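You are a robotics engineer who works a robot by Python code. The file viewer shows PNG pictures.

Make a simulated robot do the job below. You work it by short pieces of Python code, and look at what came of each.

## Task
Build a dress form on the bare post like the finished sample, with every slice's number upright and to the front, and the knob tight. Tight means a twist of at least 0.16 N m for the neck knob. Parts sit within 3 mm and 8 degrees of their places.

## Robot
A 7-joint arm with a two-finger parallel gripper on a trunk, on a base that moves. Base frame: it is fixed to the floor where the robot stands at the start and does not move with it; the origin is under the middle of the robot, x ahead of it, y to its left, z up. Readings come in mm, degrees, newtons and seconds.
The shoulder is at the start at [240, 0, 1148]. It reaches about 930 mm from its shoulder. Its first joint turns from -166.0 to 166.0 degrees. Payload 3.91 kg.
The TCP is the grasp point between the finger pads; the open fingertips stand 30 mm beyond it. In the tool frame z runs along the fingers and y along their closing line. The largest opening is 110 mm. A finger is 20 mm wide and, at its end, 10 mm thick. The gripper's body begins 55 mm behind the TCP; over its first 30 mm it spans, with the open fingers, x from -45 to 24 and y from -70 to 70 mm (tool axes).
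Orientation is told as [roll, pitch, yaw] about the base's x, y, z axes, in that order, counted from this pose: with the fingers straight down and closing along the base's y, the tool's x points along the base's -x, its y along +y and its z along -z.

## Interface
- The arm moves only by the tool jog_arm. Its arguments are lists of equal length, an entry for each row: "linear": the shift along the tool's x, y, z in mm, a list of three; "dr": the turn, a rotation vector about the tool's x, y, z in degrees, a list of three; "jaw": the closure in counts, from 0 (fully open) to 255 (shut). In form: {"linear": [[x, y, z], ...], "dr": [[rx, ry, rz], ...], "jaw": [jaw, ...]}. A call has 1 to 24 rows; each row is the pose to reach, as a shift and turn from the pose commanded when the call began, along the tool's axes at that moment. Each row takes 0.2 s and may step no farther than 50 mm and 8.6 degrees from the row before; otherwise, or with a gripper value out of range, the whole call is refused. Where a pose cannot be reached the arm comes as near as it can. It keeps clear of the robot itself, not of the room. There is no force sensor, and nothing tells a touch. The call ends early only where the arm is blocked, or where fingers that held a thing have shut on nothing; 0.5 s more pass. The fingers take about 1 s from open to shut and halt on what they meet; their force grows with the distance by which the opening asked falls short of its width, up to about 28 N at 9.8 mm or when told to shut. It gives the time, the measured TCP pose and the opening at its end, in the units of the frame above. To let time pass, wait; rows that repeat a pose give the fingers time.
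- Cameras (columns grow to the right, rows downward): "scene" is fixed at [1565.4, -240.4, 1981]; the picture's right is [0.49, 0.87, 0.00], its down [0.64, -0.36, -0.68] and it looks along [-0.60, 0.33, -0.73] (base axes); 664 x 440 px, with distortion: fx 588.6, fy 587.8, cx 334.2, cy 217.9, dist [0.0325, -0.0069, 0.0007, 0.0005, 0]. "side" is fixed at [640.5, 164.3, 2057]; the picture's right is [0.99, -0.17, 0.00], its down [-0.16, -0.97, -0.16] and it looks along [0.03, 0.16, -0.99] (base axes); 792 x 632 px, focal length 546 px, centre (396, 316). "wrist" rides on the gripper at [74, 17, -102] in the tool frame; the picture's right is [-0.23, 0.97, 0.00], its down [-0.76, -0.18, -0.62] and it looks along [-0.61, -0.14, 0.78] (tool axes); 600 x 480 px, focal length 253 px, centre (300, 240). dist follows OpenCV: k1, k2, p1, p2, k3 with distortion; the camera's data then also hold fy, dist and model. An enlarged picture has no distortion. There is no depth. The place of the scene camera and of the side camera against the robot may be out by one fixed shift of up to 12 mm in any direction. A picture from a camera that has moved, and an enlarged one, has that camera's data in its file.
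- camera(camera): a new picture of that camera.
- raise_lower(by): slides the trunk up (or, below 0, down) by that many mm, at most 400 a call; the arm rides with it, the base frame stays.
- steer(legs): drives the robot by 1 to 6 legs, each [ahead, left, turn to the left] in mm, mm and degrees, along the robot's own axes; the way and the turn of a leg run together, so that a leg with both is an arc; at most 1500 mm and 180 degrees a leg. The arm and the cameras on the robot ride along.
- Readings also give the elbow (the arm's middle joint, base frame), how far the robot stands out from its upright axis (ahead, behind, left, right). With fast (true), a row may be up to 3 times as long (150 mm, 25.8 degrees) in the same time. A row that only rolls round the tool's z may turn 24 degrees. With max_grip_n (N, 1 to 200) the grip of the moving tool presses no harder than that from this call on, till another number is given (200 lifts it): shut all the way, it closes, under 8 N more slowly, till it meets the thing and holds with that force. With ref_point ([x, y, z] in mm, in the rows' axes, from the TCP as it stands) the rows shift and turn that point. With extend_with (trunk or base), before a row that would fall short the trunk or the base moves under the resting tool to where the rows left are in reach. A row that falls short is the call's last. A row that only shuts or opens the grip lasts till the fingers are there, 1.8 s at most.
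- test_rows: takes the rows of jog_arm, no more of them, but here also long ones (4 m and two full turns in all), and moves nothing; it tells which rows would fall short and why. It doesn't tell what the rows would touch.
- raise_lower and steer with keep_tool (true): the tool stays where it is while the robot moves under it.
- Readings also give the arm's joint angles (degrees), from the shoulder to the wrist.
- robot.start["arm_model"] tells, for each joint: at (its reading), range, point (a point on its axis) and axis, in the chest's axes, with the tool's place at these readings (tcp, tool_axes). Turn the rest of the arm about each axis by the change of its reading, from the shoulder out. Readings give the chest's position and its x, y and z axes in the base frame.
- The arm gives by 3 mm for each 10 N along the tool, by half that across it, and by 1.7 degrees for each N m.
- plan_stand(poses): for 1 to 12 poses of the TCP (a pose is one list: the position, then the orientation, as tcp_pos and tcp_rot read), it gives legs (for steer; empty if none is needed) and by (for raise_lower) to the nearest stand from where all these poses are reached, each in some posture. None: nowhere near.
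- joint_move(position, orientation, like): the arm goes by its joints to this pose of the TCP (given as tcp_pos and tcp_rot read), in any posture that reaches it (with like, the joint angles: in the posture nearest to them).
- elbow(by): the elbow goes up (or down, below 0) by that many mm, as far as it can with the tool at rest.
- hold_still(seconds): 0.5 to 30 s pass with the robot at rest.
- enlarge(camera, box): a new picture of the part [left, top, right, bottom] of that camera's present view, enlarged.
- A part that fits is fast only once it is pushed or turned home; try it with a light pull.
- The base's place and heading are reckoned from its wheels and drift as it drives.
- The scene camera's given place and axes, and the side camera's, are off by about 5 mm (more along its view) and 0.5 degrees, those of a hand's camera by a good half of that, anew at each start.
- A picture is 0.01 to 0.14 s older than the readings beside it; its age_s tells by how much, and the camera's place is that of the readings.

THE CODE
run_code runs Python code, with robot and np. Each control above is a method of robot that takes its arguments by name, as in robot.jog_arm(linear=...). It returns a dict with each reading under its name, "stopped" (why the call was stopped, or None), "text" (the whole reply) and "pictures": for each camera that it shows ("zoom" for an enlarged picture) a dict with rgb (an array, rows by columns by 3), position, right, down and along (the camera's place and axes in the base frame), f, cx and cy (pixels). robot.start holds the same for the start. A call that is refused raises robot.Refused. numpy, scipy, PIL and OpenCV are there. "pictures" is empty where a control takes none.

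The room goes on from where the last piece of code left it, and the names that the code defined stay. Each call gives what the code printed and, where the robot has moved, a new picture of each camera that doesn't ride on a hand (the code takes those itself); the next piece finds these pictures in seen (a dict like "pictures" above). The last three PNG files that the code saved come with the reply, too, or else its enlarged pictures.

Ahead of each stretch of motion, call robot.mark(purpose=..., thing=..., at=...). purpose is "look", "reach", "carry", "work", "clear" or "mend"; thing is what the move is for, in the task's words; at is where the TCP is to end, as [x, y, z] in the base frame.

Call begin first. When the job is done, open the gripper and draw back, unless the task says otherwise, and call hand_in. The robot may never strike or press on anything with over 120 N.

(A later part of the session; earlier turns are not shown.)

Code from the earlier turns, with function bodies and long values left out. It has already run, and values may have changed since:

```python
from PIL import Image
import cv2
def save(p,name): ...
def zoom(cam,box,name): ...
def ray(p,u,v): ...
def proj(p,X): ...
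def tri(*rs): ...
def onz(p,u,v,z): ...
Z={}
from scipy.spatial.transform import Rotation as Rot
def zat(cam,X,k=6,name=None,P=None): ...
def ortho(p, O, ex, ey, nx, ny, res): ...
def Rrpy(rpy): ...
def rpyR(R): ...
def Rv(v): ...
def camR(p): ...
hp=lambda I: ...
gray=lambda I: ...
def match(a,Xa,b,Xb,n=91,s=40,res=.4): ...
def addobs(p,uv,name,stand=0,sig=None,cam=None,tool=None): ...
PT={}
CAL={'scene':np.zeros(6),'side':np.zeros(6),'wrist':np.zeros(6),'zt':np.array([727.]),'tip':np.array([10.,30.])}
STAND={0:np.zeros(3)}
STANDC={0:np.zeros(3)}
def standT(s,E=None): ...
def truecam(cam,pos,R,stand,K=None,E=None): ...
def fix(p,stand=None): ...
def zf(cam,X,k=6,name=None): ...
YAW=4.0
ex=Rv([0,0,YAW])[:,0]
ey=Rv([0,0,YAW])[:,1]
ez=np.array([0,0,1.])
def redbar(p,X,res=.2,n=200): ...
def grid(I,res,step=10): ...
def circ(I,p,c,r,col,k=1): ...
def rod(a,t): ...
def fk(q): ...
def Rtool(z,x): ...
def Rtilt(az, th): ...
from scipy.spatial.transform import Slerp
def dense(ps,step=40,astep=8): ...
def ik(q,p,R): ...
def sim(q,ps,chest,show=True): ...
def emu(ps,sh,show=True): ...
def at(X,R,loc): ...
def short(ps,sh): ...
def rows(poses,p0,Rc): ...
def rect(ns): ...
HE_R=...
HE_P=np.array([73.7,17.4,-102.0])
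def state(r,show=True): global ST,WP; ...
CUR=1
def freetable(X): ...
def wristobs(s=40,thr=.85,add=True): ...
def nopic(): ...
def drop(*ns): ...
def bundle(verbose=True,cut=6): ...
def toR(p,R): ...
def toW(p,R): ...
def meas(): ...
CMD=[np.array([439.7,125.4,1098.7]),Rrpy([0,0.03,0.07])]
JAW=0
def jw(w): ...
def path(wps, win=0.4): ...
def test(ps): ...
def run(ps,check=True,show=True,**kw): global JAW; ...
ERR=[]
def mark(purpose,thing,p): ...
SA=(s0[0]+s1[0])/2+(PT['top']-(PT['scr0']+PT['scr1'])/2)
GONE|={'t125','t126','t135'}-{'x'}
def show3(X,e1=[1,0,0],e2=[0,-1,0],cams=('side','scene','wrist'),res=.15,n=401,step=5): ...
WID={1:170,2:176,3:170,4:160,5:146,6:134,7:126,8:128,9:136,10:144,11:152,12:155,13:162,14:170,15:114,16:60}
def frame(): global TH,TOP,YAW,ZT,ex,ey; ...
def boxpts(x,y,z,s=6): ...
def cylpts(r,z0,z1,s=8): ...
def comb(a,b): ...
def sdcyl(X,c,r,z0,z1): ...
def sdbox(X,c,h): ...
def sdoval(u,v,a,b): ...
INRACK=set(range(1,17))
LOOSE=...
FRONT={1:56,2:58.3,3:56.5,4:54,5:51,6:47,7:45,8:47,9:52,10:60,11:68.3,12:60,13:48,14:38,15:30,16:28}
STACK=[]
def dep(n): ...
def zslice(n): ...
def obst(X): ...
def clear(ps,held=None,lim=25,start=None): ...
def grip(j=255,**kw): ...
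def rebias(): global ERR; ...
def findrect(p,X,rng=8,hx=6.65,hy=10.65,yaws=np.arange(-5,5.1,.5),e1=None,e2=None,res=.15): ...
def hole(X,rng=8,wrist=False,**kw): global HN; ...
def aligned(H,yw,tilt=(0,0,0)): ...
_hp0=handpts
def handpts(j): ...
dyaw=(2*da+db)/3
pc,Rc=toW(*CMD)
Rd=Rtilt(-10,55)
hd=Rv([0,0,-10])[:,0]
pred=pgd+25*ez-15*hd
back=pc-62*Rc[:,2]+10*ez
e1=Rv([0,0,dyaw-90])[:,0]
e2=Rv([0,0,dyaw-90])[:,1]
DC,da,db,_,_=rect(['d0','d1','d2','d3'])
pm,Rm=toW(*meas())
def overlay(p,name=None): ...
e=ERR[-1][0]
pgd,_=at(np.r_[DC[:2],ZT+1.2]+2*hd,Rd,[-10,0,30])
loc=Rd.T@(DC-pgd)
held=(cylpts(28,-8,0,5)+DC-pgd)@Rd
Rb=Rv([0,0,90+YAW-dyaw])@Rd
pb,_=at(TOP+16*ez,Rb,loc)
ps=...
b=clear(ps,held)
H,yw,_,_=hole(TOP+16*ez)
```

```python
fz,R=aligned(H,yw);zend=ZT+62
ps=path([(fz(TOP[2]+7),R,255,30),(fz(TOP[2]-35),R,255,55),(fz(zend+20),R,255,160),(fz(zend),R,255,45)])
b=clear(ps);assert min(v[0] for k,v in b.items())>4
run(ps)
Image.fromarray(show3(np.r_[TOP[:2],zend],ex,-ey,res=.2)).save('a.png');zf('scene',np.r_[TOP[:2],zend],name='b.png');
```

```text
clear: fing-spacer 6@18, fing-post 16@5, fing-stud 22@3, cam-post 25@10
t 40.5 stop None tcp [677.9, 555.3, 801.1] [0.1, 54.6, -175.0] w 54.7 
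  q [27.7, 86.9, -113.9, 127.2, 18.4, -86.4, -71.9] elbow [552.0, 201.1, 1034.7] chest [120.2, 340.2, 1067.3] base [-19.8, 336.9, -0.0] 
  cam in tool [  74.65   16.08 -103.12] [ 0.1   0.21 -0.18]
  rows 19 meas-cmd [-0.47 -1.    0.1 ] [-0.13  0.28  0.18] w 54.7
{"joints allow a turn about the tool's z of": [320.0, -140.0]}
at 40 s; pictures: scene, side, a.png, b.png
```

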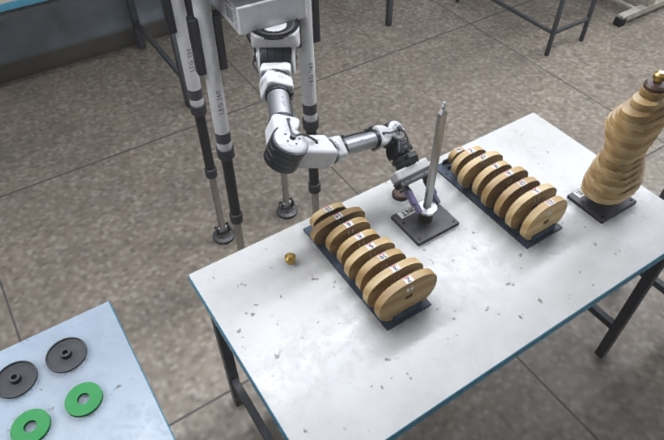

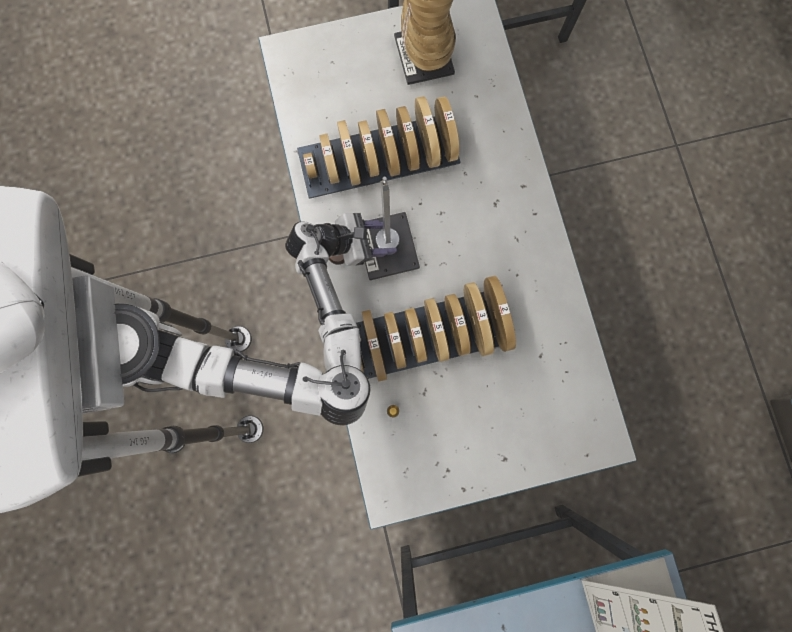

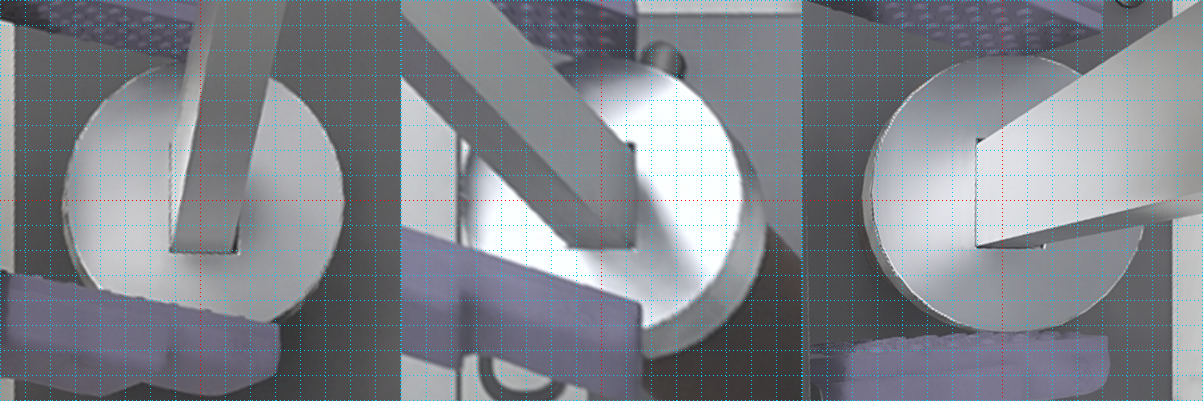

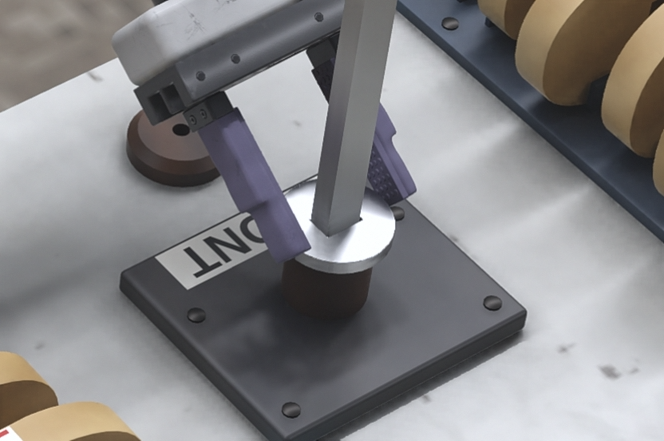

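```python
STACK.append('disc')
def slicepts(n,d):
    t=np.linspace(0,2*np.pi,90);c,s=np.cos(t),np.sin(t);P=[]
    for k in (1,.85,.7,.55,.4):
        u=k*WID[n]/2*np.sign(c)*abs(c)**(2/2.5);v=k*dep(n)/2*np.sign(s)*abs(s)**(2/2.5)+dep(n)/2+30-d
        for y in (-10.5,10.5): P.append(np.stack([u,0*u+y,v],1))
    return np.vstack(P)
def Rsl(a): return Rv(-a*ey)@Rtool(-ez,-ey)
def pickp(n,d): return PT['L%d'%n]+7.1*ex+(30-d)*ez
def hoverp(n,d): return TOP-(FRONT[n]+30-d)*ex+(TH/2+8)*ez
def carrywps(n,d):
    pk,hv=pickp(n,d),hoverp(n,d);s=np.sign((pk-TOP)@ey)
    nb=[dep(m) for m in INRACK if m!=n and np.linalg.norm((PT['L%d'%m]-pk)[:2])<125]
    lift=max(nb+[45])
    v3=hv+s*(WID[n]/2+12)*ey+14*ez+ex*max(0,(pk-hv)@ex)*.22
    return [(pk+28*ez,Rsl(0),255,100),(pk+lift*ez,Rsl(5),255,210),(v3,Rsl(76),255,235),(hv+s*14*ey+9*ez,Rsl(90),255,200),(hv,Rsl(90),255,80)]
def frompose(p,R,j,fn):
    global JAW
    old=(list(CMD),JAW);CMD[:]=toR(p,R);JAW=j
    try: return fn()
    finally: CMD[:]=old[0];JAW=old[1]
def baseT(b):
    # maps a pose reached from world stand b (x,y,heading,dz) to the same arm pose at the present stand
    x,y,h=ST['robot x, y, heading'];pn,Rn=toW([x,y,0],Rv([0,0,h]));R=Rn@Rv([0,0,-b[2]]);t=pn-R@np.array([b[0],b[1],b[3] if len(b)>3 else 0]);return R,t
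def mapto(ps,b): R,t=baseT(b);return [(R@x[0]+t,R@x[1])+tuple(x[2:]) for x in ps]
def mapfrom(ps,b): R,t=baseT(b);return [(R.T@(x[0]-t),R.T@x[1])+tuple(x[2:]) for x in ps]
def stand(sx,sy,h,dz=0): return [sx-240*np.cos(np.radians(h)),sy-240*np.sin(np.radians(h)),h,dz]
def armsim(ps,b=None,q=None,every=99,lim=90):
    x,y,h=ST['robot x, y, heading'];pn,Rn=toW([x,y,0],Rv([0,0,h]));cz=ST['chest position'][2]
    if b is not None: pn,Rn,cz=np.array([b[0],b[1],0]),Rv([0,0,b[2]]),cz+b[3]
    ch=pn+Rn@[140,0,cz];q=np.array(ST['joint angles'] if q is None else q,float);best={};Qs=[];D=[]
    for i,(p,R,*_) in enumerate(ps):
        q,e=ik(q,Rn.T@(p-ch),Rn.T@R);P=fk(q)[2]@Rn.T+ch;Qs.append(q);D.append(np.linalg.norm(p-205*R[:,2]-P[1]))
        X=np.vstack([np.linspace(P[1],P[3],15),np.linspace(P[3],P[5],15)])
        for n,d in obst(X).items():
            if d.min()-55<best.get(n,(lim,))[0]: best[n]=(round(d.min()-55),i)
    Qs=np.array(Qs);print('  arm',best,'d %.0f..%.0f'%(min(D),max(D)),'qmin',Qs.min(0).round(),'qmax',Qs.max(0).round(),'maxstep',abs(np.diff(Qs,axis=0)).max().round() if len(Qs)>1 else 0);return q
pc,Rc=toW(*CMD);back=pc-50*Rc[:,2]+12*ez
d=27;n=1
for b in (stand(175,700,-25),stand(175,700,-35),stand(165,720,-30,-20)):
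    mid=(np.array([590,520,930.]),Slerp([0,1],Rot.from_matrix([Rc,Rsl(0)]))(.3).as_matrix())
    m2=mapfrom([mid],b)[0];print(b,m2[0])
    hv=hoverp(n,d);lo=np.r_[hv[:2],zslice(n)+6]
    seq=[(pickp(n,d)+50*ez,Rsl(0)),(pickp(n,d),Rsl(0))]+[w[:2] for w in carrywps(n,d)]+[(lo,Rsl(90)),(lo-40*ex,Rsl(90))]
    allp=[(back,Rc),mid]+mapto(seq,b)
    print(test([x+(0,) for x in allp]))
    q=armsim(dense([(pc,Rc),(back,Rc),mid]));armsim(dense([m2]+seq),b,q)
nopic()
```

```text
[np.float64(-42.513868888796), np.float64(801.4283828177679), -25, 0] [589.01 710.69 930.  ]
every row is in reach
  arm {} d 318..362 qmin [  28.   85. -112.  131.   20. -112.  -71.] qmax [ 29.  90. -86. 139.  56. -90. -52.] maxstep 11.0
  arm {'post': (59, 13), 'stud': (65, 14), 'table': (49, 34), 'cap': (73, 34)} d 302..670 qmin [  -8.   34. -129.   56.   29. -111.  -89.] qmax [112.  89. -54. 142.  75.  -7. -40.] maxstep 17.0
[np.float64(-21.596490629358044), np.float64(837.658344724251), -35, 0] [584.58 638.64 930.  ]
every row is in reach
  arm {} d 318..362 qmin [  28.   85. -112.  131.   20. -112.  -71.] qmax [ 29.  90. -86. 139.  56. -90. -52.] maxstep 11.0
  arm {'post': (59, 14), 'stud': (64, 15), 'table': (49, 35), 'cap': (73, 35)} d 302..670 qmin [ -18.   35. -129.   56.   28. -112.  -88.] qmax [102.  89. -54. 142.  75.  -7. -40.] maxstep 15.0
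[np.float64(-42.84609690826528), np.float64(840.0), -30, -20] [578.37 694.57 910.  ]
every row is in reach
  arm {} d 318..362 qmin [  28.   85. -112.  131.   20. -112.  -71.] qmax [ 29.  90. -86. 139.  56. -90. -52.] maxstep 11.0
  arm {'post': (69, 15), 'stud': (75, 15), 'table': (49, 35), 'cap': (73, 35)} d 322..678 qmin [ -13.   31. -122.   52.   38. -111. -100.] qmax [104.  91. -50. 138.  76. -10. -43.] maxstep 16.0
at 40 s; pictures: scene, side, a.png
```

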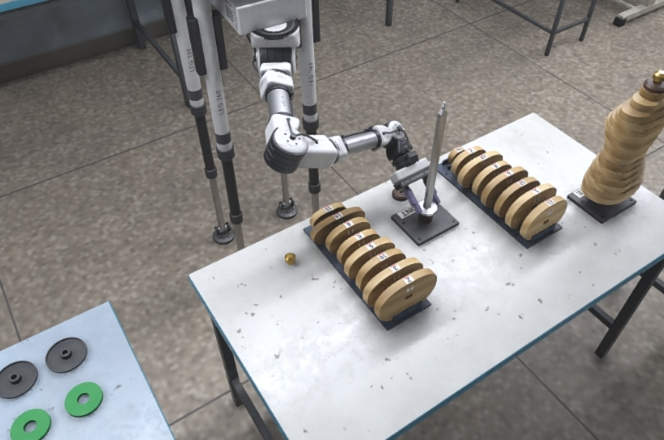

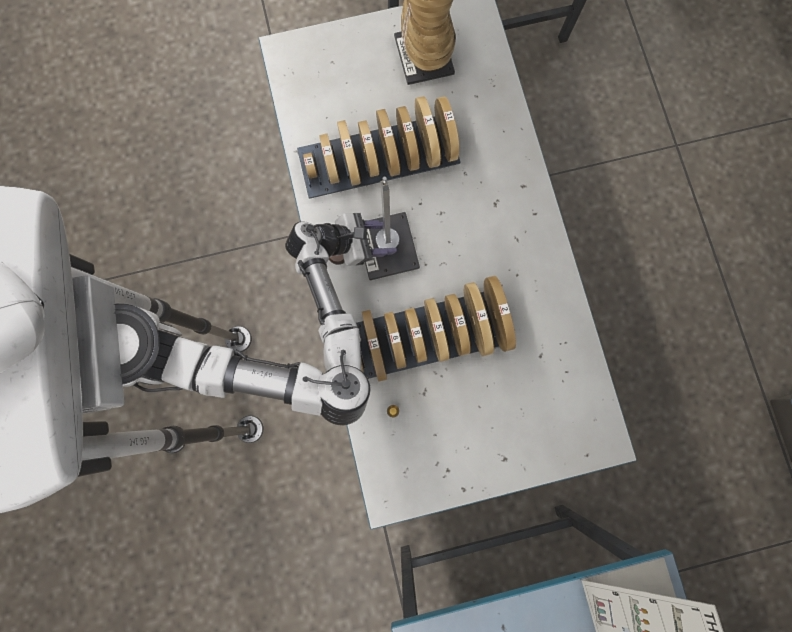

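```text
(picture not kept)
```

```python
def drive(b,held=None,go=True):
    global CUR,ERR
    x,y,h=ST['robot x, y, heading'];pn,Rn=toW([x,y,0],Rv([0,0,h]));h0=np.degrees(np.arctan2(Rn[1,0],Rn[0,0]))
    dh=b[2]-h0;dl=(Rn.T@(np.array([b[0],b[1],0])-pn))[:2]
    def V(t): t=np.radians(t)+1e-9;return np.array([[np.sin(t),np.cos(t)-1],[1-np.cos(t),np.sin(t)]])/t
    if abs(dh)<1.5: dh=0
    leg=np.linalg.solve(V(dh),dl);pc,Rc=toW(*CMD);l=(Rn.T@(pc-pn),Rn.T@Rc);ps=[];am=1e9;P=fk(np.array(ST['joint angles']))[2]+[140,0,ST['chest position'][2]]
    A=np.vstack([np.linspace(P[1],P[3],15),np.linspace(P[3],P[5],15)])
    for f in np.linspace(0,1,12)[1:]:
        pb=pn+Rn@np.r_[V(dh*f)@leg*f,0];Rb=Rn@Rv([0,0,dh*f]);ps.append((pb+Rb@l[0],Rb@l[1],JAW));am=min(am,min(d.min() for d in obst(A@Rb.T+pb).values())-55)
    bb=clear(ps,held,lim=60);print('  leg',leg,dh,'hand to',ps[-1][0],'arm clearance %.0f'%am)
    assert min([v[0] for v in bb.values()]+[99])>15 and am>30
    if not go: return
    r=robot.steer(legs=[[float(leg[0]),float(leg[1]),float(dh)]])
    Rs,ts=standT(CUR);CUR+=1;STANDC[CUR]=STANDC[CUR-1].copy();STAND[CUR]=STAND[CUR-1].copy()
    state(r);m=meas();CMD[:]=[m[0]-ERR[-1][0]*.5,m[1]];ERR=[(m[0]-CMD[0],np.zeros(3))]
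    if r['stopped']: raise RuntimeError(r['text'])
mid=(np.array([595,520,915.]),Slerp([0,1],Rot.from_matrix([Rc,Rsl(0)]))(.25).as_matrix())
ps=frompose(pc,Rc,jw(72),lambda:path([(back,Rc,jw(72),150),mid+(jw(60),220)]))
b=frompose(pc,Rc,jw(72),lambda:clear(ps));assert min(v[0] for k,v in b.items())>5
assert test(ps).startswith('every')
mark('clear','steel disc',mid[0]);grip(jw(72));run(ps)
mark('reach','slice 1',pickp(1,27))
drive(stand(170,712,-25))
wristobs(s=60);bundle();frame();save(WP,'a.png')
```

```text
clear: fing-disc 7@0, fing-spacer 16@0, fing-post 24@2
  rows 1 meas-cmd [-0.28 -1.15  0.2 ] [-0.09  0.28  0.22] w 71.6
{"joints allow a turn about the tool's z of": [320.0, -140.0]}
t 43.0 stop None tcp [595.0, 521.1, 915.7] [-11.7, 42.1, 155.3] w 59.6 
  q [29.8, 93.8, -92.6, 140.7, 51.6, -105.4, -52.9] elbow [550.4, 192.3, 1093.8] chest [121.4, 338.6, 1070.5] base [-19.8, 336.9, -0.0] 
  cam in tool [  74.24   17.1  -102.12] [-0.01  0.03 -0.12]
  rows 8 meas-cmd [-0.72 -0.44  0.94] [-0.03 -0.19  0.22] w 59.6
{"joints allow a turn about the tool's z of": [230.0, -130.0]}
  clear: fing-post 54@0, fing-stud 57@0
  leg [-130.62  464.18] -24.959805198062856 hand to [588.55 720.58 915.  ] arm clearance 173
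t 47.1 stop None tcp [584.5, 727.8, 915.2] [-11.8, 42.1, 131.0] w 59.6 
  q [29.8, 93.8, -92.6, 140.6, 51.5, -105.5, -53.0] elbow [407.1, 442.6, 1093.3] chest [77.3, 756.3, 1070.4] base [-50.0, 816.3, -24.0] 
  cam in tool [  75.33   17.92 -102.32] [-0.06  0.04 -0.22]
13 t105(-1.1,7.7) t106(-0.8,8.2) t107(-1.0,6.7) t108(-0.8,7.8) t109(-0.8,7.0) cap(-0.6,5.8) L1(-1.4,7.2) L4(-1.7,6.7) L11(-1.4,7.4) L12(-1.6,6.9) front0(-0.5,5.9) front1(-0.7,6.0) front2(-0.8,5.9)
[  5.3    4.39 -10.33   0.01   0.07  -0.25] +- [1.83 2.75 1.19 0.02 0.02 0.14]
[  2.2    2.53 -11.98  -0.08  -0.15  -0.37] +- [1.36 1.1  1.17 0.03 0.03 0.14]
[ 3.03 -2.57 -1.74  0.15  0.03  0.02] +- [0.2  0.42 0.66 0.05 0.04 0.06]
zt 719.59 0.83 tip [ 9.79 29.84] stand [-0.84 -7.8  -0.32] [1.88 1.66 0.17] view [-0.   -0.02 -0.21 -0.01 -0.   -0.  ] top [ 692.64  555.37 1138.83] [1.87 1.29 0.88]
rms 0.27 []
at 47 s; pictures: scene, side, a.png
```

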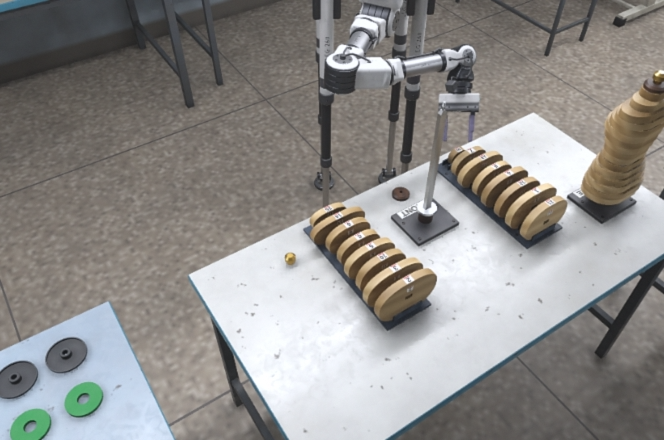

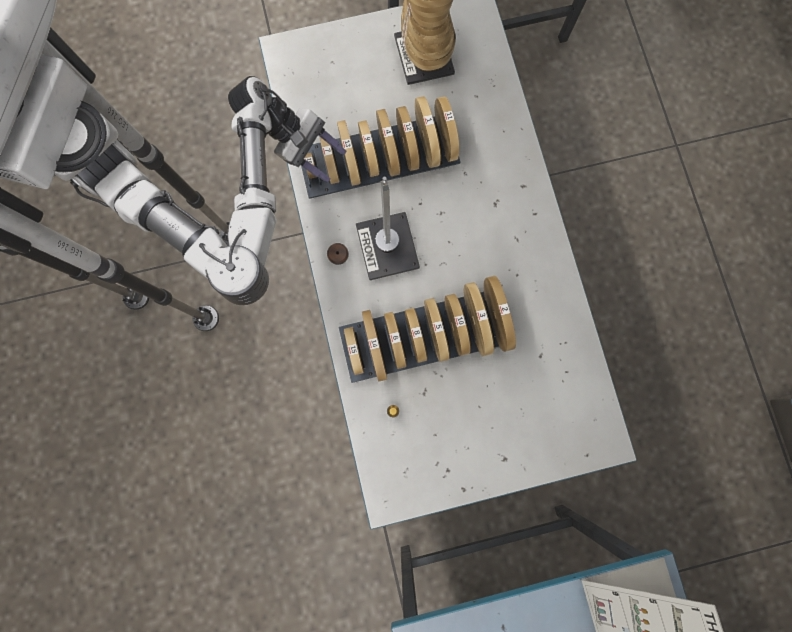

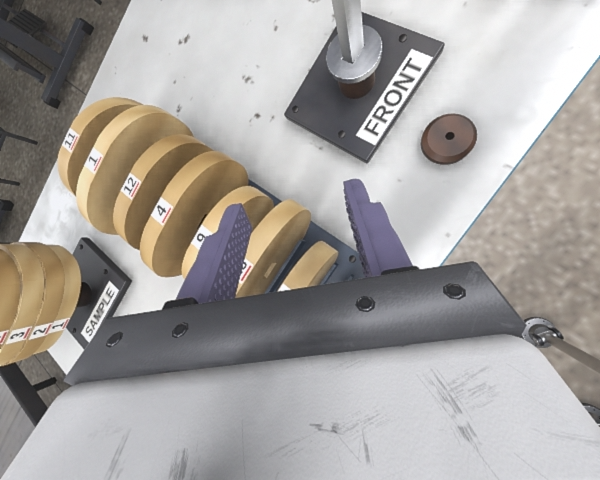

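```python
w=zf('wrist',np.r_[SA[:2],760],k=5);X=np.r_[SA[:2],770];h=np.cross(X-w['position'],ez);h/=np.linalg.norm(h)
Image.fromarray(np.clip((ortho(w,X,h,-ez,600,400,.3)/255.)**.6*255,0,255).astype(np.uint8)).save('c.png')
n=1;d=27;pk=pickp(n,d);OPEN=jw(36)
ps=path([(pk+[-25,-8,70],Rsl(3),jw(38),230),(pk+40*ez,Rsl(0),OPEN,150)])
b=clear(ps);armsim(ps);assert min([v[0] for k,v in b.items()]+[99])>5
run(ps)
wristobs(s=20);bundle(1);frame();pk2=pickp(n,d);print(pk2-pk,toW(*meas())[0]-pk2)
save(WP,'a.png');overlay(zf('scene',pk+30*ez),'b.png');
```

```text
clear: fing-s1 15@10, fing-s11 19@10
  arm {'post': (70, 7), 'stud': (77, 7)} d 319..672 qmin [  -6.   85.  -92.   55.   53. -105.  -60.] qmax [ 30.  93. -75. 139.  78. -99. -52.] maxstep 11.0
t 49.7 stop None tcp [834.7, 816.2, 889.7] [-0.1, 0.0, 94.2] w 35.4 
  q [-6.1, 87.2, -79.9, 54.2, 81.7, -96.5, -58.7] elbow [522.5, 635.2, 1057.6] chest [78.4, 755.5, 1069.4] base [-50.0, 816.6, -24.0] 
  cam in tool [  72.99   17.61 -102.43] [ 0.04  0.09 -0.14]
  rows 11 meas-cmd [ 0.46  2.22 -0.9 ] [-0.03 -0.12 -0.04] w 35.4
{"joints allow a turn about the tool's z of": [230.0, -110.0]}
8 t102(-0.9,2.8) t103(-0.7,2.7) t104(-0.4,3.1) L1(0.0,2.4) L4(0.7,2.1) L9(0.9,2.1) L11(-0.2,2.5) L12(0.3,2.3)
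zt 719.69 0.76 tip [ 9.81 29.62] stand [-1.59 -9.09 -0.43] [1.81 1.54 0.16] view [-0.19 -0.93  0.59 -0.01  0.02 -0.04] top [ 692.56  555.47 1139.01] [1.85 1.26 0.87]
rms 0.27 []
[-0.13  0.14  0.2 ] [ 0.57  0.5  38.9 ]
[10. 18. 30.] (np.float64(283.0), np.float64(238.7)) [ 10. -18.  30.] (np.float64(340.8), np.float64(284.0)) [-10.  18.  30.] (np.float64(313.4), np.float64(222.5)) [-10. -18.  30.] (np.float64(371.4), np.float64(267.4)) [ 23. -46. -63.] (np.float64(424.3), np.float64(178.6)) [ 23. -25. -63.] (np.float64(387.4), np.float64(150.9)) [ 23.  25. -63.] (np.float64(300.3), np.float64(86.1)) [ 23.  46. -63.] (np.float64(266.1), np.float64(60.0))
at 50 s; pictures: scene, side, c.png, a.png, b.png
```

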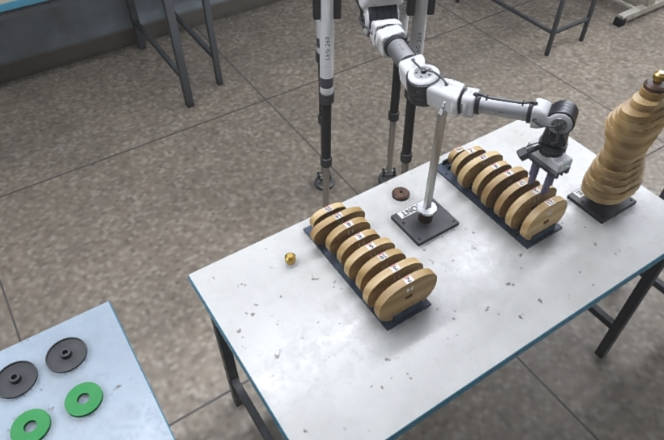

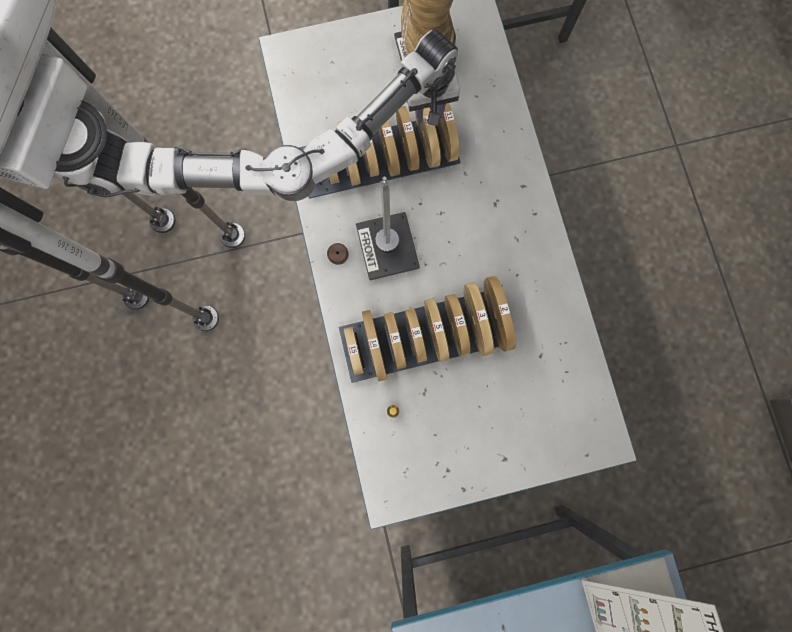

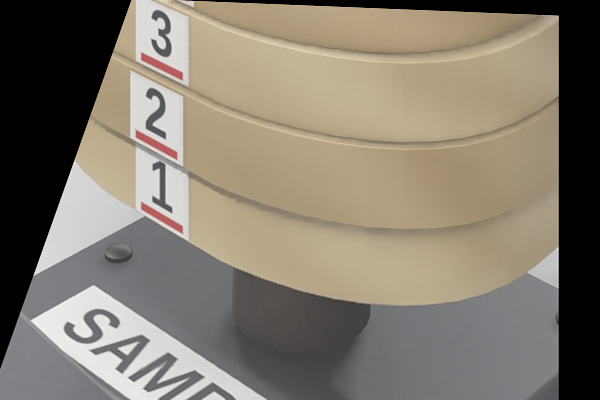

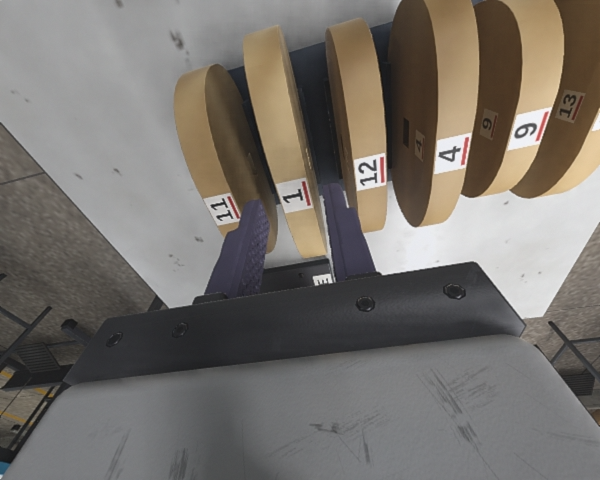

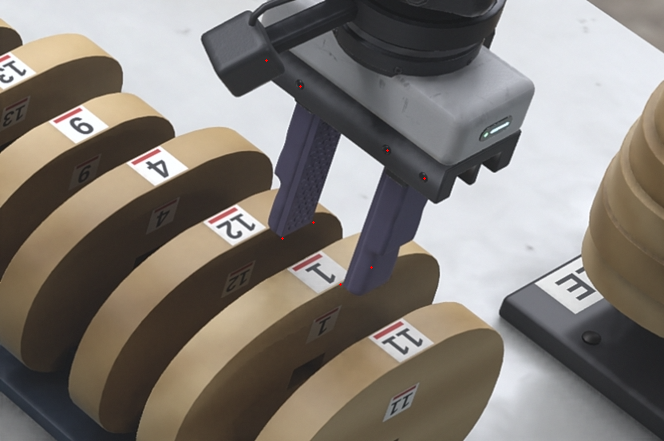

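```python
FRONT.update({1:56.4,3:56,4:53.8,5:51.2,6:46.8,7:43.5,8:46.6,9:51.2,10:60.7,12:59.5,13:46.5,14:35.3,15:27.3,16:25})
def take(n,d,go=True):
    global HELD
    pk=pickp(n,d);INRACK.discard(n);GONE.add('L%d'%n);HELD=slicepts(n,d)
    ps=frompose(pk,Rsl(0),255,lambda:path(carrywps(n,d)))
    b=clear([(p,R,jw(21)) for p,R,j in ps],HELD,start=(pk,Rsl(0),255));armsim(ps)
    assert min([v[0] for k,v in b.items() if not(k[0]=='held' and v[1]<3 and k[1][:4] in('rack','tabl'))]+[99])>6
    if not go: INRACK.add(n);return ps
    grip();assert 17<ST['gripper_width']<22.5
    mark('carry','slice %d'%n,np.r_[hoverp(n,d)[:2],zslice(n)+11]);run(ps);assert 17<ST['gripper_width']<22.5
take(1,27,False)
run(path([(pickp(1,27),Rsl(0),OPEN,100)]))
take(1,27)
H,yw,_,_=hole(TOP+(TH+8)*ez)
overlay(zf('scene',H,k=4),'a.png');overlay(zf('side',H,k=4),'b.png');save(WP,'c.png')
```

```text
clear: held-rack1 -14@0, held-table 13@0, held-stud 14@13, fing-s11 17@0, fing-s12 19@0, held-s11 20@4, fing-stud 23@15
  arm {'post': (66, 5), 'stud': (69, 5)} d 322..672 qmin [ -5.  68. -81.  55.  42. -98. -59.] qmax [ 69.  93. -59. 138.  82. -49. -36.] maxstep 12.0
t 50.9 stop None tcp [832.9, 816.6, 849.6] [-0.2, 0.1, 94.2] w 35.4 
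  q [-6.0, 83.8, -80.7, 54.6, 79.3, -93.8, -58.6] elbow [523.3, 635.0, 1037.2] chest [78.5, 755.5, 1069.4] base [-50.0, 816.6, -24.0] 
  cam in tool [  73.26   14.83 -102.92] [-0.01  0.05 -0.13]
  rows 4 meas-cmd [ 0.15  0.89 -0.94] [-0.11 -0.2  -0.17] w 35.4
{"joints allow a turn about the tool's z of": [230.0, -110.0]}
  clear: held-rack1 -14@0, held-table 13@0, held-stud 14@13, fing-s11 17@0, fing-s12 19@0, held-s11 20@4, fing-stud 23@15
  arm {'post': (65, 5), 'stud': (69, 5)} d 322..672 qmin [ -5.  67. -80.  55.  42. -98. -59.] qmax [ 68.  93. -58. 138.  81. -49. -37.] maxstep 12.0
  rows 1 meas-cmd [-0.4   1.3  -0.71] [0.05 0.02 0.06] w 20.7
{"joints allow a turn about the tool's z of": [230.0, -110.0]}
t 56.0 stop None tcp [634.3, 561.3, 1156.7] [-89.9, 0.0, 94.3] w 20.7 
  q [67.7, 67.5, -62.0, 138.0, 41.5, -49.6, -49.1] elbow [190.3, 374.5, 947.5] chest [78.6, 755.5, 1069.8] base [-50.0, 816.6, -24.0] 
  cam in tool [  74.41   15.78 -101.34] [ 0.   -0.01 -0.21]
  rows 18 meas-cmd [ 0.58  1.   -0.03] [-0.11  0.09 -0.12] w 20.7
{"joints allow a turn about the tool's z of": [360.0, -150.0]}
  hole rel post (-0.32 0.51 27.4) gap 0.01 yaw 0.0 0.0 score 0.81 0.85
[10. 10. 30.] (np.float64(284.5), np.float64(229.6)) [ 10. -10.  30.] (np.float64(288.9), np.float64(200.2)) [-10.  10.  30.] (np.float64(309.8), np.float64(219.1)) [-10. -10.  30.] (np.float64(314.5), np.float64(189.7)) [ 23. -46. -63.] (np.float64(179.2), np.float64(80.7)) [ 23. -25. -63.] (np.float64(176.0), np.float64(111.2)) [ 23.  25. -63.] (np.float64(168.4), np.float64(182.2)) [ 23.  46. -63.] (np.float64(165.8), np.float64(210.2)) 
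[10. 10. 30.] (np.float64(338.3), np.float64(368.2)) [ 10. -10.  30.] (np.float64(336.1), np.float64(348.8)) [-10.  10.  30.] (np.float64(327.9), np.float64(326.8)) [-10. -10.  30.] (np.float64(325.5), np.float64(306.4)) [ 23. -46. -63.] (np.float64(116.2), np.float64(393.5)) [ 23. -25. -63.] (np.float64(123.4), np.float64(412.9)) [ 23.  25. -63.] (np.float64(139.8), np.float64(456.8)) [ 23.  46. -63.] (np.float64(145.9), np.float64(472.8))
at 56 s; pictures: scene, side, a.png, b.png, c.png
```

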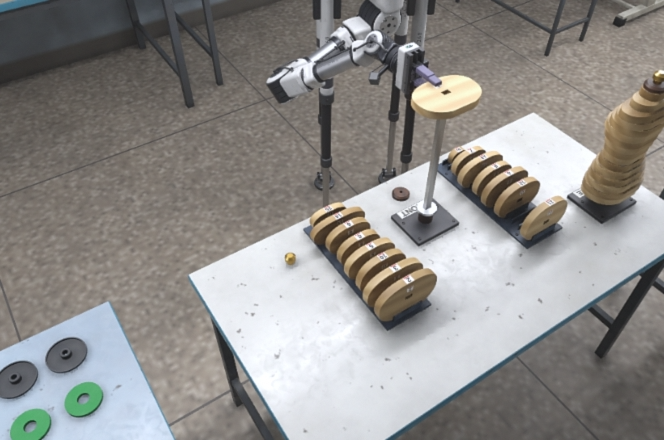

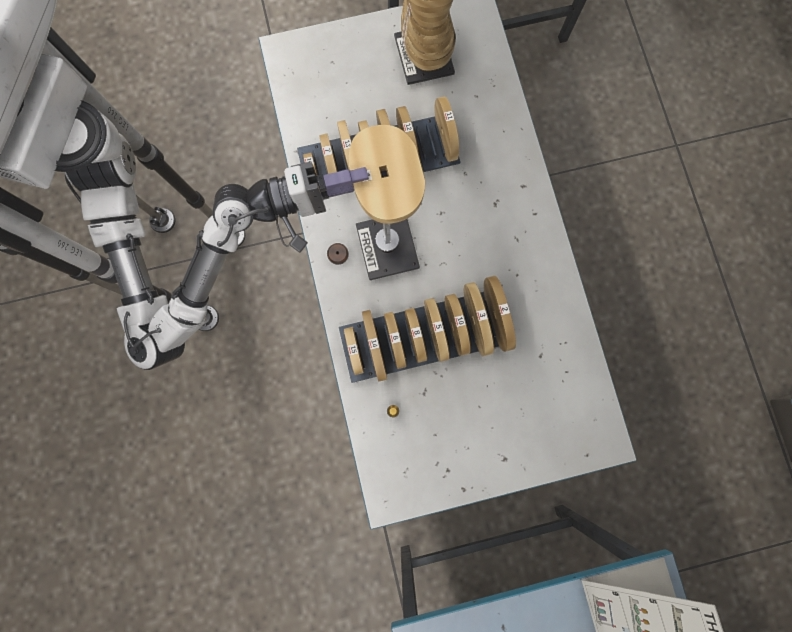

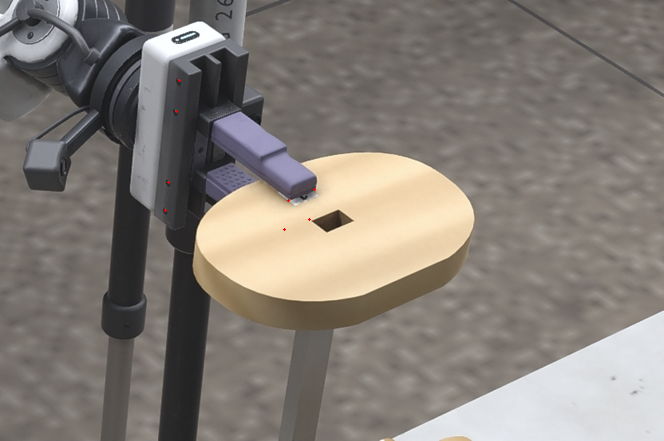

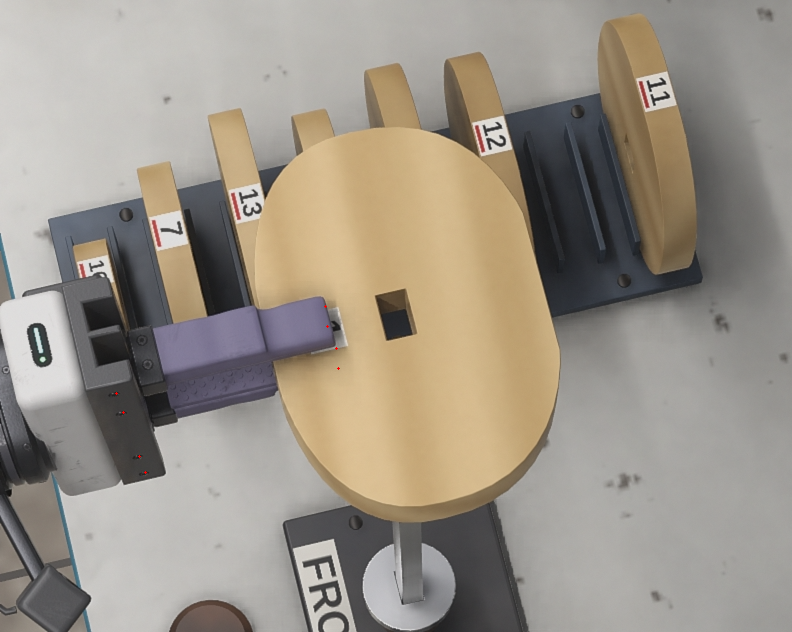

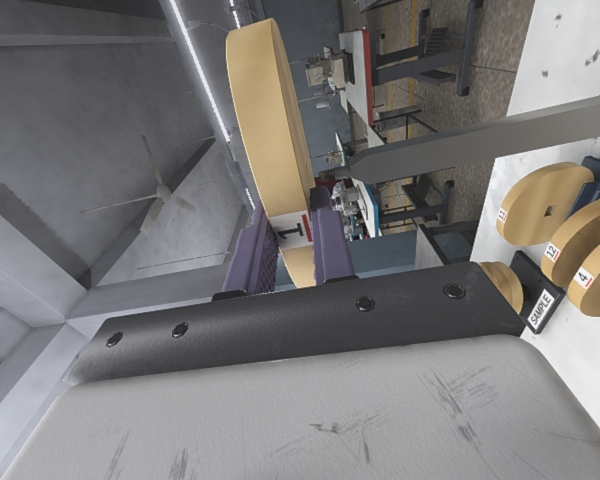

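```python
def toolcam(box):
    p=dict(robot.enlarge(camera='wrist',box=box)['pictures']['zoom']);c=CAL['wrist'];R=HE_R@Rv(c[3:])
    p.update(position=HE_P+HE_R@c[:3],right=R[:,0],down=R[:,1],along=R[:,2]);return p
def sagpic(n,d,name):
    w=toolcam([130,0,480,280]);I=cv2.resize(w['rgb'],None,fx=2,fy=2,interpolation=cv2.INTER_CUBIC);P=slicepts(n,d)[:180];c=np.array([0,0,30-d/2])
    for a,col in ((0,(255,0,0)),(2,(0,0,255))):
        for u,v in proj(w,(P-c)@Rv([-a,0,0]).T+c)*2: cv2.circle(I,(int(u),int(v)),1,col,-1)
    Image.fromarray(I[:,250:850]).save(name)
sagpic(1,27,'a.png')
```

```text
at 56 s; pictures: a.png
```

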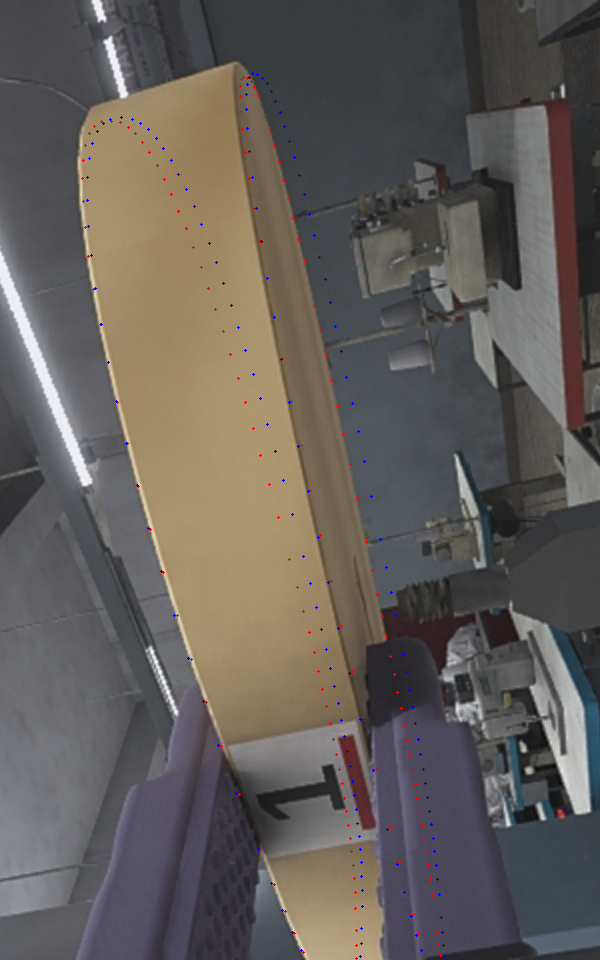

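```python
print('tip to hole',(H-toW(*meas())[0])@ex-29.8)
w=zf('wrist',TOP-8*ez,k=6);X=TOP-10*ez;h=np.cross(X-w['position'],ez);h/=np.linalg.norm(h)
Image.fromarray(grid(np.clip((ortho(w,X,h,-ez,401,501,.06)/255.)**.6*255,0,255).astype(np.uint8),.06,5)).save('c.png')
def lower(n,H,yw,gap):
    fz,R=aligned(H,yw);p=fz(TOP[2]);lo=np.r_[p[:2],zslice(n)+gap-np.mean([e[0][2] for e in ERR])]
    wp=[(fz(TOP[2]+TH-2),R,255,45)]
    if lo[2]<fz(TOP[2]-15)[2]-40: wp+=[(fz(TOP[2]-15),R,255,70),(lo+15*ez,R,255,170)]
    ps=path(wp+[(lo,R,255,50)])
    b=clear(ps);armsim(ps);assert min([v[0] for k,v in b.items()]+[99])>.5
    run(ps)
lower(1,H,yw,6)
overlay(zf('scene',np.r_[TOP[:2],790]-60*ex,k=4),'a.png');save(WP,'b.png')
```

```text
tip to hole 28.627643332382373
  clear: fing-disc 1@14, body-cap 6@15, fing-spacer 9@15, body-table 21@15, fing-post 23@3
  arm {'table': (50, 15), 'cap': (74, 15)} d 314..415 qmin [  69.   40. -120.  121.   17.  -49.  -73.] qmax [101.  67. -62. 140.  42.  -7. -50.] maxstep 6.0
t 59.4 stop None tcp [634.4, 559.8, 797.7] [-90.0, 0.0, 94.4] w 20.7 
  q [100.6, 40.0, -120.2, 121.1, 13.7, -7.2, -69.8] elbow [69.8, 519.5, 781.4] chest [78.4, 756.9, 1071.4] base [-50.0, 816.6, -24.0] 
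  cam in tool [  73.71   16.5  -101.75] [-0.01 -0.17 -0.08]
  rows 16 meas-cmd [ 0.04  0.37 -0.45] [-0.04  0.    0.05] w 20.7
{"joints allow a turn about the tool's z of": [310.0, -220.0]}
[10. 10. 30.] (np.float64(347.9), np.float64(251.5)) [ 10. -10.  30.] (np.float64(350.9), np.float64(230.7)) [-10.  10.  30.] (np.float64(369.4), np.float64(240.7)) [-10. -10.  30.] (np.float64(372.7), np.float64(219.9)) [ 23. -46. -63.] (np.float64(259.1), np.float64(124.8)) [ 23. -25. -63.] (np.float64(256.9), np.float64(146.5)) [ 23.  25. -63.] (np.float64(251.6), np.float64(197.3)) [ 23.  46. -63.] (np.float64(249.8), np.float64(217.3))
at 59 s; pictures: scene, side, c.png, a.png, b.png
```

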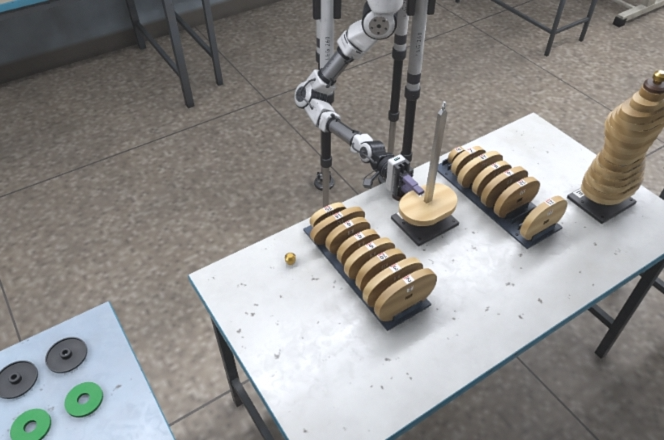

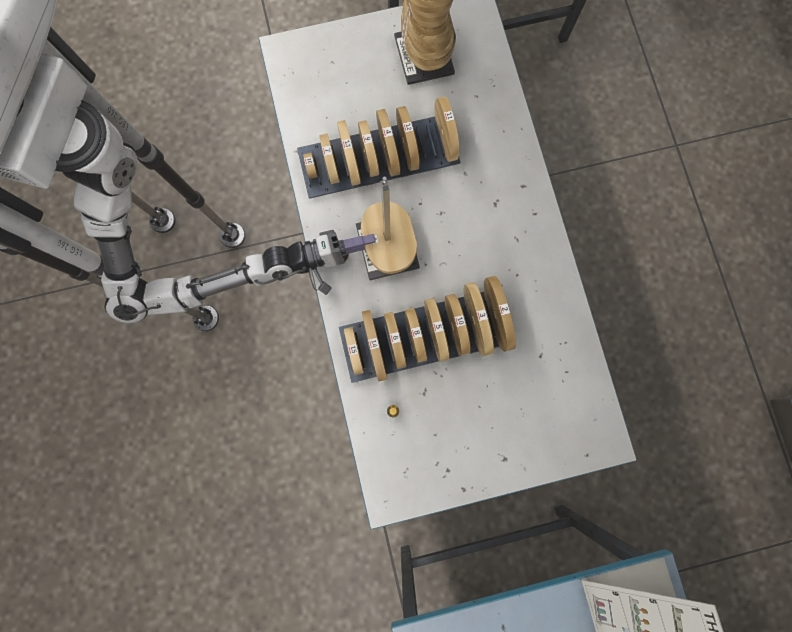

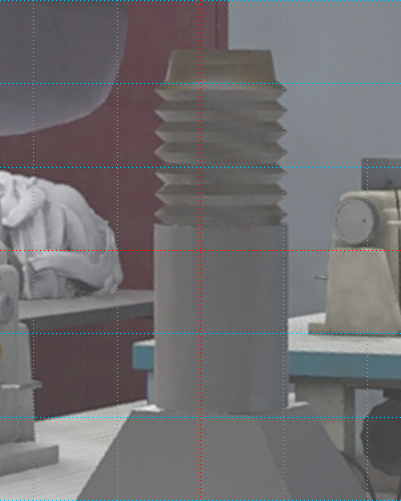

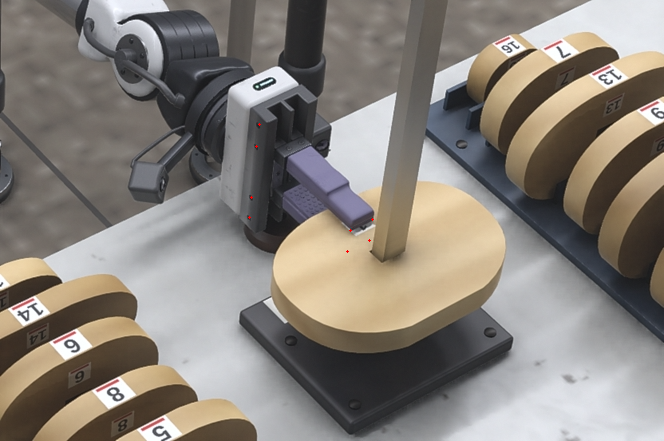

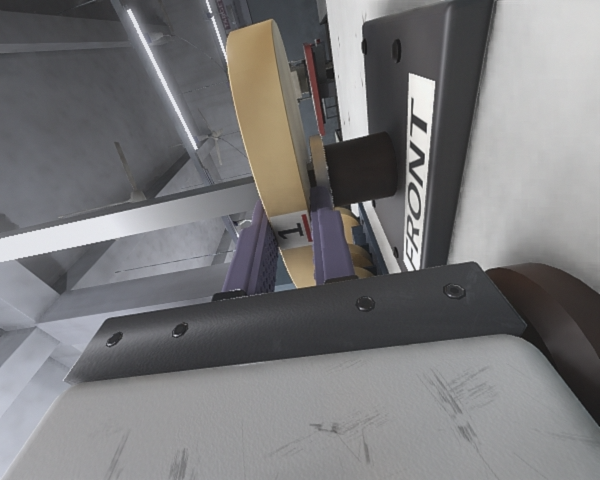

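```python
STACK.append(1)
pc,Rc=toW(*CMD);back=pc-40*ex+1*ez
mid=(np.array([585,535,905.]),Rsl(62))
def cyc(n,d=27,gap=14):
    hv=hoverp(n,d);lo=np.r_[hv[:2],zslice(n)+gap]
    return [(pickp(n,d)+60*ez,Rsl(0)),(pickp(n,d),Rsl(0))]+[w[:2] for w in carrywps(n,d)[1:]]+[(lo,Rsl(90)),(lo-40*ex,Rsl(90))]
for b in (stand(218,342,0),stand(225,325,0),stand(210,335,0),stand(228,350,0)):
    m2=mapfrom([mid],b)[0];print(b,m2[0])
    seq=cyc(2)+[(np.array([590,490,900.]),Rsl(55))]+cyc(3)
    print(test([x+(0,) for x in [(back,Rc),mid]+mapto(seq,b)]))
    q=armsim(dense([(pc,Rc),(back,Rc),mid]));armsim(dense([m2]+seq),b,q)
nopic()
```

```text
[np.float64(-22.0), np.float64(342.0), 0, 0] [670.07 350.98 905.  ]
would fall short: row 11, 12 (row 11: joint 4 at its end (1 is at the shoulder); short by 37.0 mm and 14.0 degrees; another posture of the arm reaches the last pose; with extend_with the robot looks for a place from which the rows are in reach)
  arm {'table': (64, 0)} d 311..404 qmin [  88.   43. -126.  123.   14.  -45.  -69.] qmax [108.  70. -97. 140.  42.  -5. -57.] maxstep 12.0
  arm {'table': (74, 35), 's15': (77, 36)} d 252..702 qmin [  -0.   72. -141.   39.  -36. -115.  -75.] qmax [ 81. 119. -67. 146.  92. -51.  59.] maxstep 25.0
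[np.float64(-15.0), np.float64(325.0), 0, 0] [677.07 333.98 905.  ]
would fall short: row 11 (row 11: joint 4 at its end (1 is at the shoulder); short by 30.0 mm and 11.0 degrees; another posture of the arm reaches the last pose; with extend_with the robot looks for a place from which the rows are in reach)
  arm {'table': (64, 0)} d 311..404 qmin [  88.   43. -126.  123.   14.  -45.  -69.] qmax [108.  70. -97. 140.  42.  -5. -57.] maxstep 12.0
  arm {'table': (76, 35), 'cap': (90, 35)} d 256..695 qmin [ -11.   73. -146.   43.    4. -115.  -72.] qmax [ 81. 124. -69. 146. 116. -49.  68.] maxstep 22.0
[np.float64(-30.0), np.float64(335.0), 0, 0] [662.07 343.98 905.  ]
would fall short: row 11 (row 11: joint 4 at its end (1 is at the shoulder); short by 25.0 mm and 9.0 degrees; another posture of the arm reaches the last pose; with extend_with the robot looks for a place from which the rows are in reach)
  arm {'table': (64, 0)} d 311..404 qmin [  88.   43. -126.  123.   14.  -45.  -69.] qmax [108.  70. -97. 140.  42.  -5. -57.] maxstep 12.0
  arm {'table': (74, 35), 's15': (82, 36)} d 262..710 qmin [  14.   73. -134.   33.  -33. -115.  -78.] qmax [ 81. 119. -66. 145.  91. -51.  36.] maxstep 27.0
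[np.float64(-12.0), np.float64(350.0), 0, 0] [680.07 358.98 905.  ]
would fall short: row 11, 12 (row 11: joint 4 at its end (1 is at the shoulder); short by 48.0 mm and 18.0 degrees; another posture of the arm reaches the last pose; with extend_with the robot looks for a place from which the rows are in reach)
  arm {'table': (64, 0)} d 311..404 qmin [  88.   43. -126.  123.   14.  -45.  -69.] qmax [108.  70. -97. 140.  42.  -5. -57.] maxstep 12.0
  arm {'table': (74, 35), 's15': (71, 36)} d 239..692 qmin [   3.   69. -138.   45.  -39. -115.  -73.] qmax [ 81. 120. -65. 147.  92. -51.  59.] maxstep 31.0
at 59 s; pictures: scene, side, a.png
```

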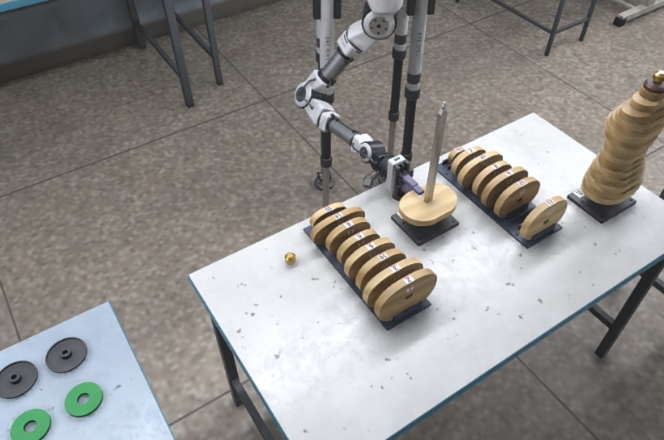

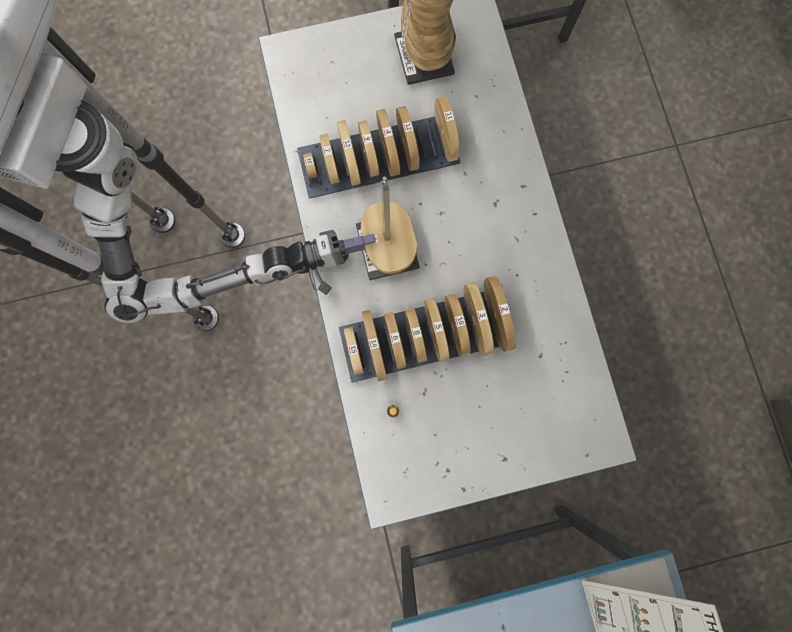

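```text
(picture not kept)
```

```python
REL=jw(26.5)
ps=frompose(pc,Rc,REL,lambda:path([(back,Rc,REL,75),mid+(jw(34),200)]))
STACK.remove(1);frompose(pc,Rc,REL,lambda:clear(ps));STACK.append(1)
b=clear(ps[4:],start=ps[3]);assert min([v[0] for k,v in b.items()]+[99])>4
print([((p-pc)@ex).round(1) for p,R,j in ps[:6]],[(p-pc)[2].round(1) for p,R,j in ps[:6]])
assert test(ps).startswith('every')
mark('clear','slice 1',mid[0]);grip(REL);run(ps)
def stackpic(n,name,k=4):
    X=np.r_[TOP[:2],zslice(n+.5)];a=show3(X,ex,-ey,cams=('side','scene'),res=.2,n=331);b=zf('scene',X-20*ez,k=k)['rgb']
    Image.fromarray(np.vstack([a,b[:,:662]])).save(name)
stackpic(1,'a.png')
mark('reach','slice 2',pickp(2,27))
drive(stand(222,332,0))
wristobs(s=60);bundle(1);frame();save(WP,'b.png')
```

```text
clear: fing-disc 5@0, body-cap 6@0, fing-spacer 12@0, body-table 21@0
  clear: fing-k1 13@0
[np.float64(-3.4), np.float64(-13.0), np.float64(-26.1), np.float64(-36.7), np.float64(-42.2), np.float64(-44.7)] [np.float64(0.1), np.float64(0.3), np.float64(0.7), np.float64(7.0), np.float64(26.0), np.float64(52.8)]
  rows 1 meas-cmd [-0.13 -1.3  -0.56] [-0.08  0.04  0.02] w 26.1
{"joints allow a turn about the tool's z of": [310.0, -220.0]}
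t 62.5 stop None tcp [587.1, 544.1, 904.7] [-61.8, -0.1, 94.3] w 35.1 
  q [87.6, 67.6, -96.4, 140.6, 41.9, -47.1, -57.8] elbow [80.7, 394.8, 928.1] chest [78.3, 756.8, 1071.1] base [-50.0, 816.6, -24.0] 
  cam in tool [  72.97   16.84 -102.57] [ 0.28  0.1  -0.13]
  rows 9 meas-cmd [1.12 1.11 0.15] [ 0.01  0.06 -0.15] w 35.1
{"joints allow a turn about the tool's z of": [280.0, -180.0]}
  clear: fing-s6 51@10, fing-s8 53@10
  leg [ 132.91 -467.18] 24.43077634024418 hand to [674.07 340.98 905.  ] arm clearance 161
t 66.7 stop None tcp [673.9, 342.1, 904.4] [-62.1, 0.0, 118.2] w 35.1 
  q [87.5, 67.6, -96.3, 140.6, 41.9, -47.1, -57.8] elbow [269.7, 0.4, 929.9] chest [122.0, 329.8, 1070.3] base [-15.2, 330.6, -0.3] 
  cam in tool [  74.15   15.85 -102.59] [-0.03  0.15 -0.17]
4 L5(2.1,-14.9) L6(1.5,-13.5) L8(1.8,-14.2) front0(4.4,-13.8)
zt 719.75 0.70 tip [ 9.82 29.61] stand [-4.88  4.73  0.37] [1.86 1.34 0.19] view [-0.01  0.01 -0.08  0.03  0.01  0.  ] top [ 692.79  555.34 1139.06] [1.83 1.25 0.84]
rms 0.27 []
at 67 s; pictures: scene, side, a.png, b.png
```

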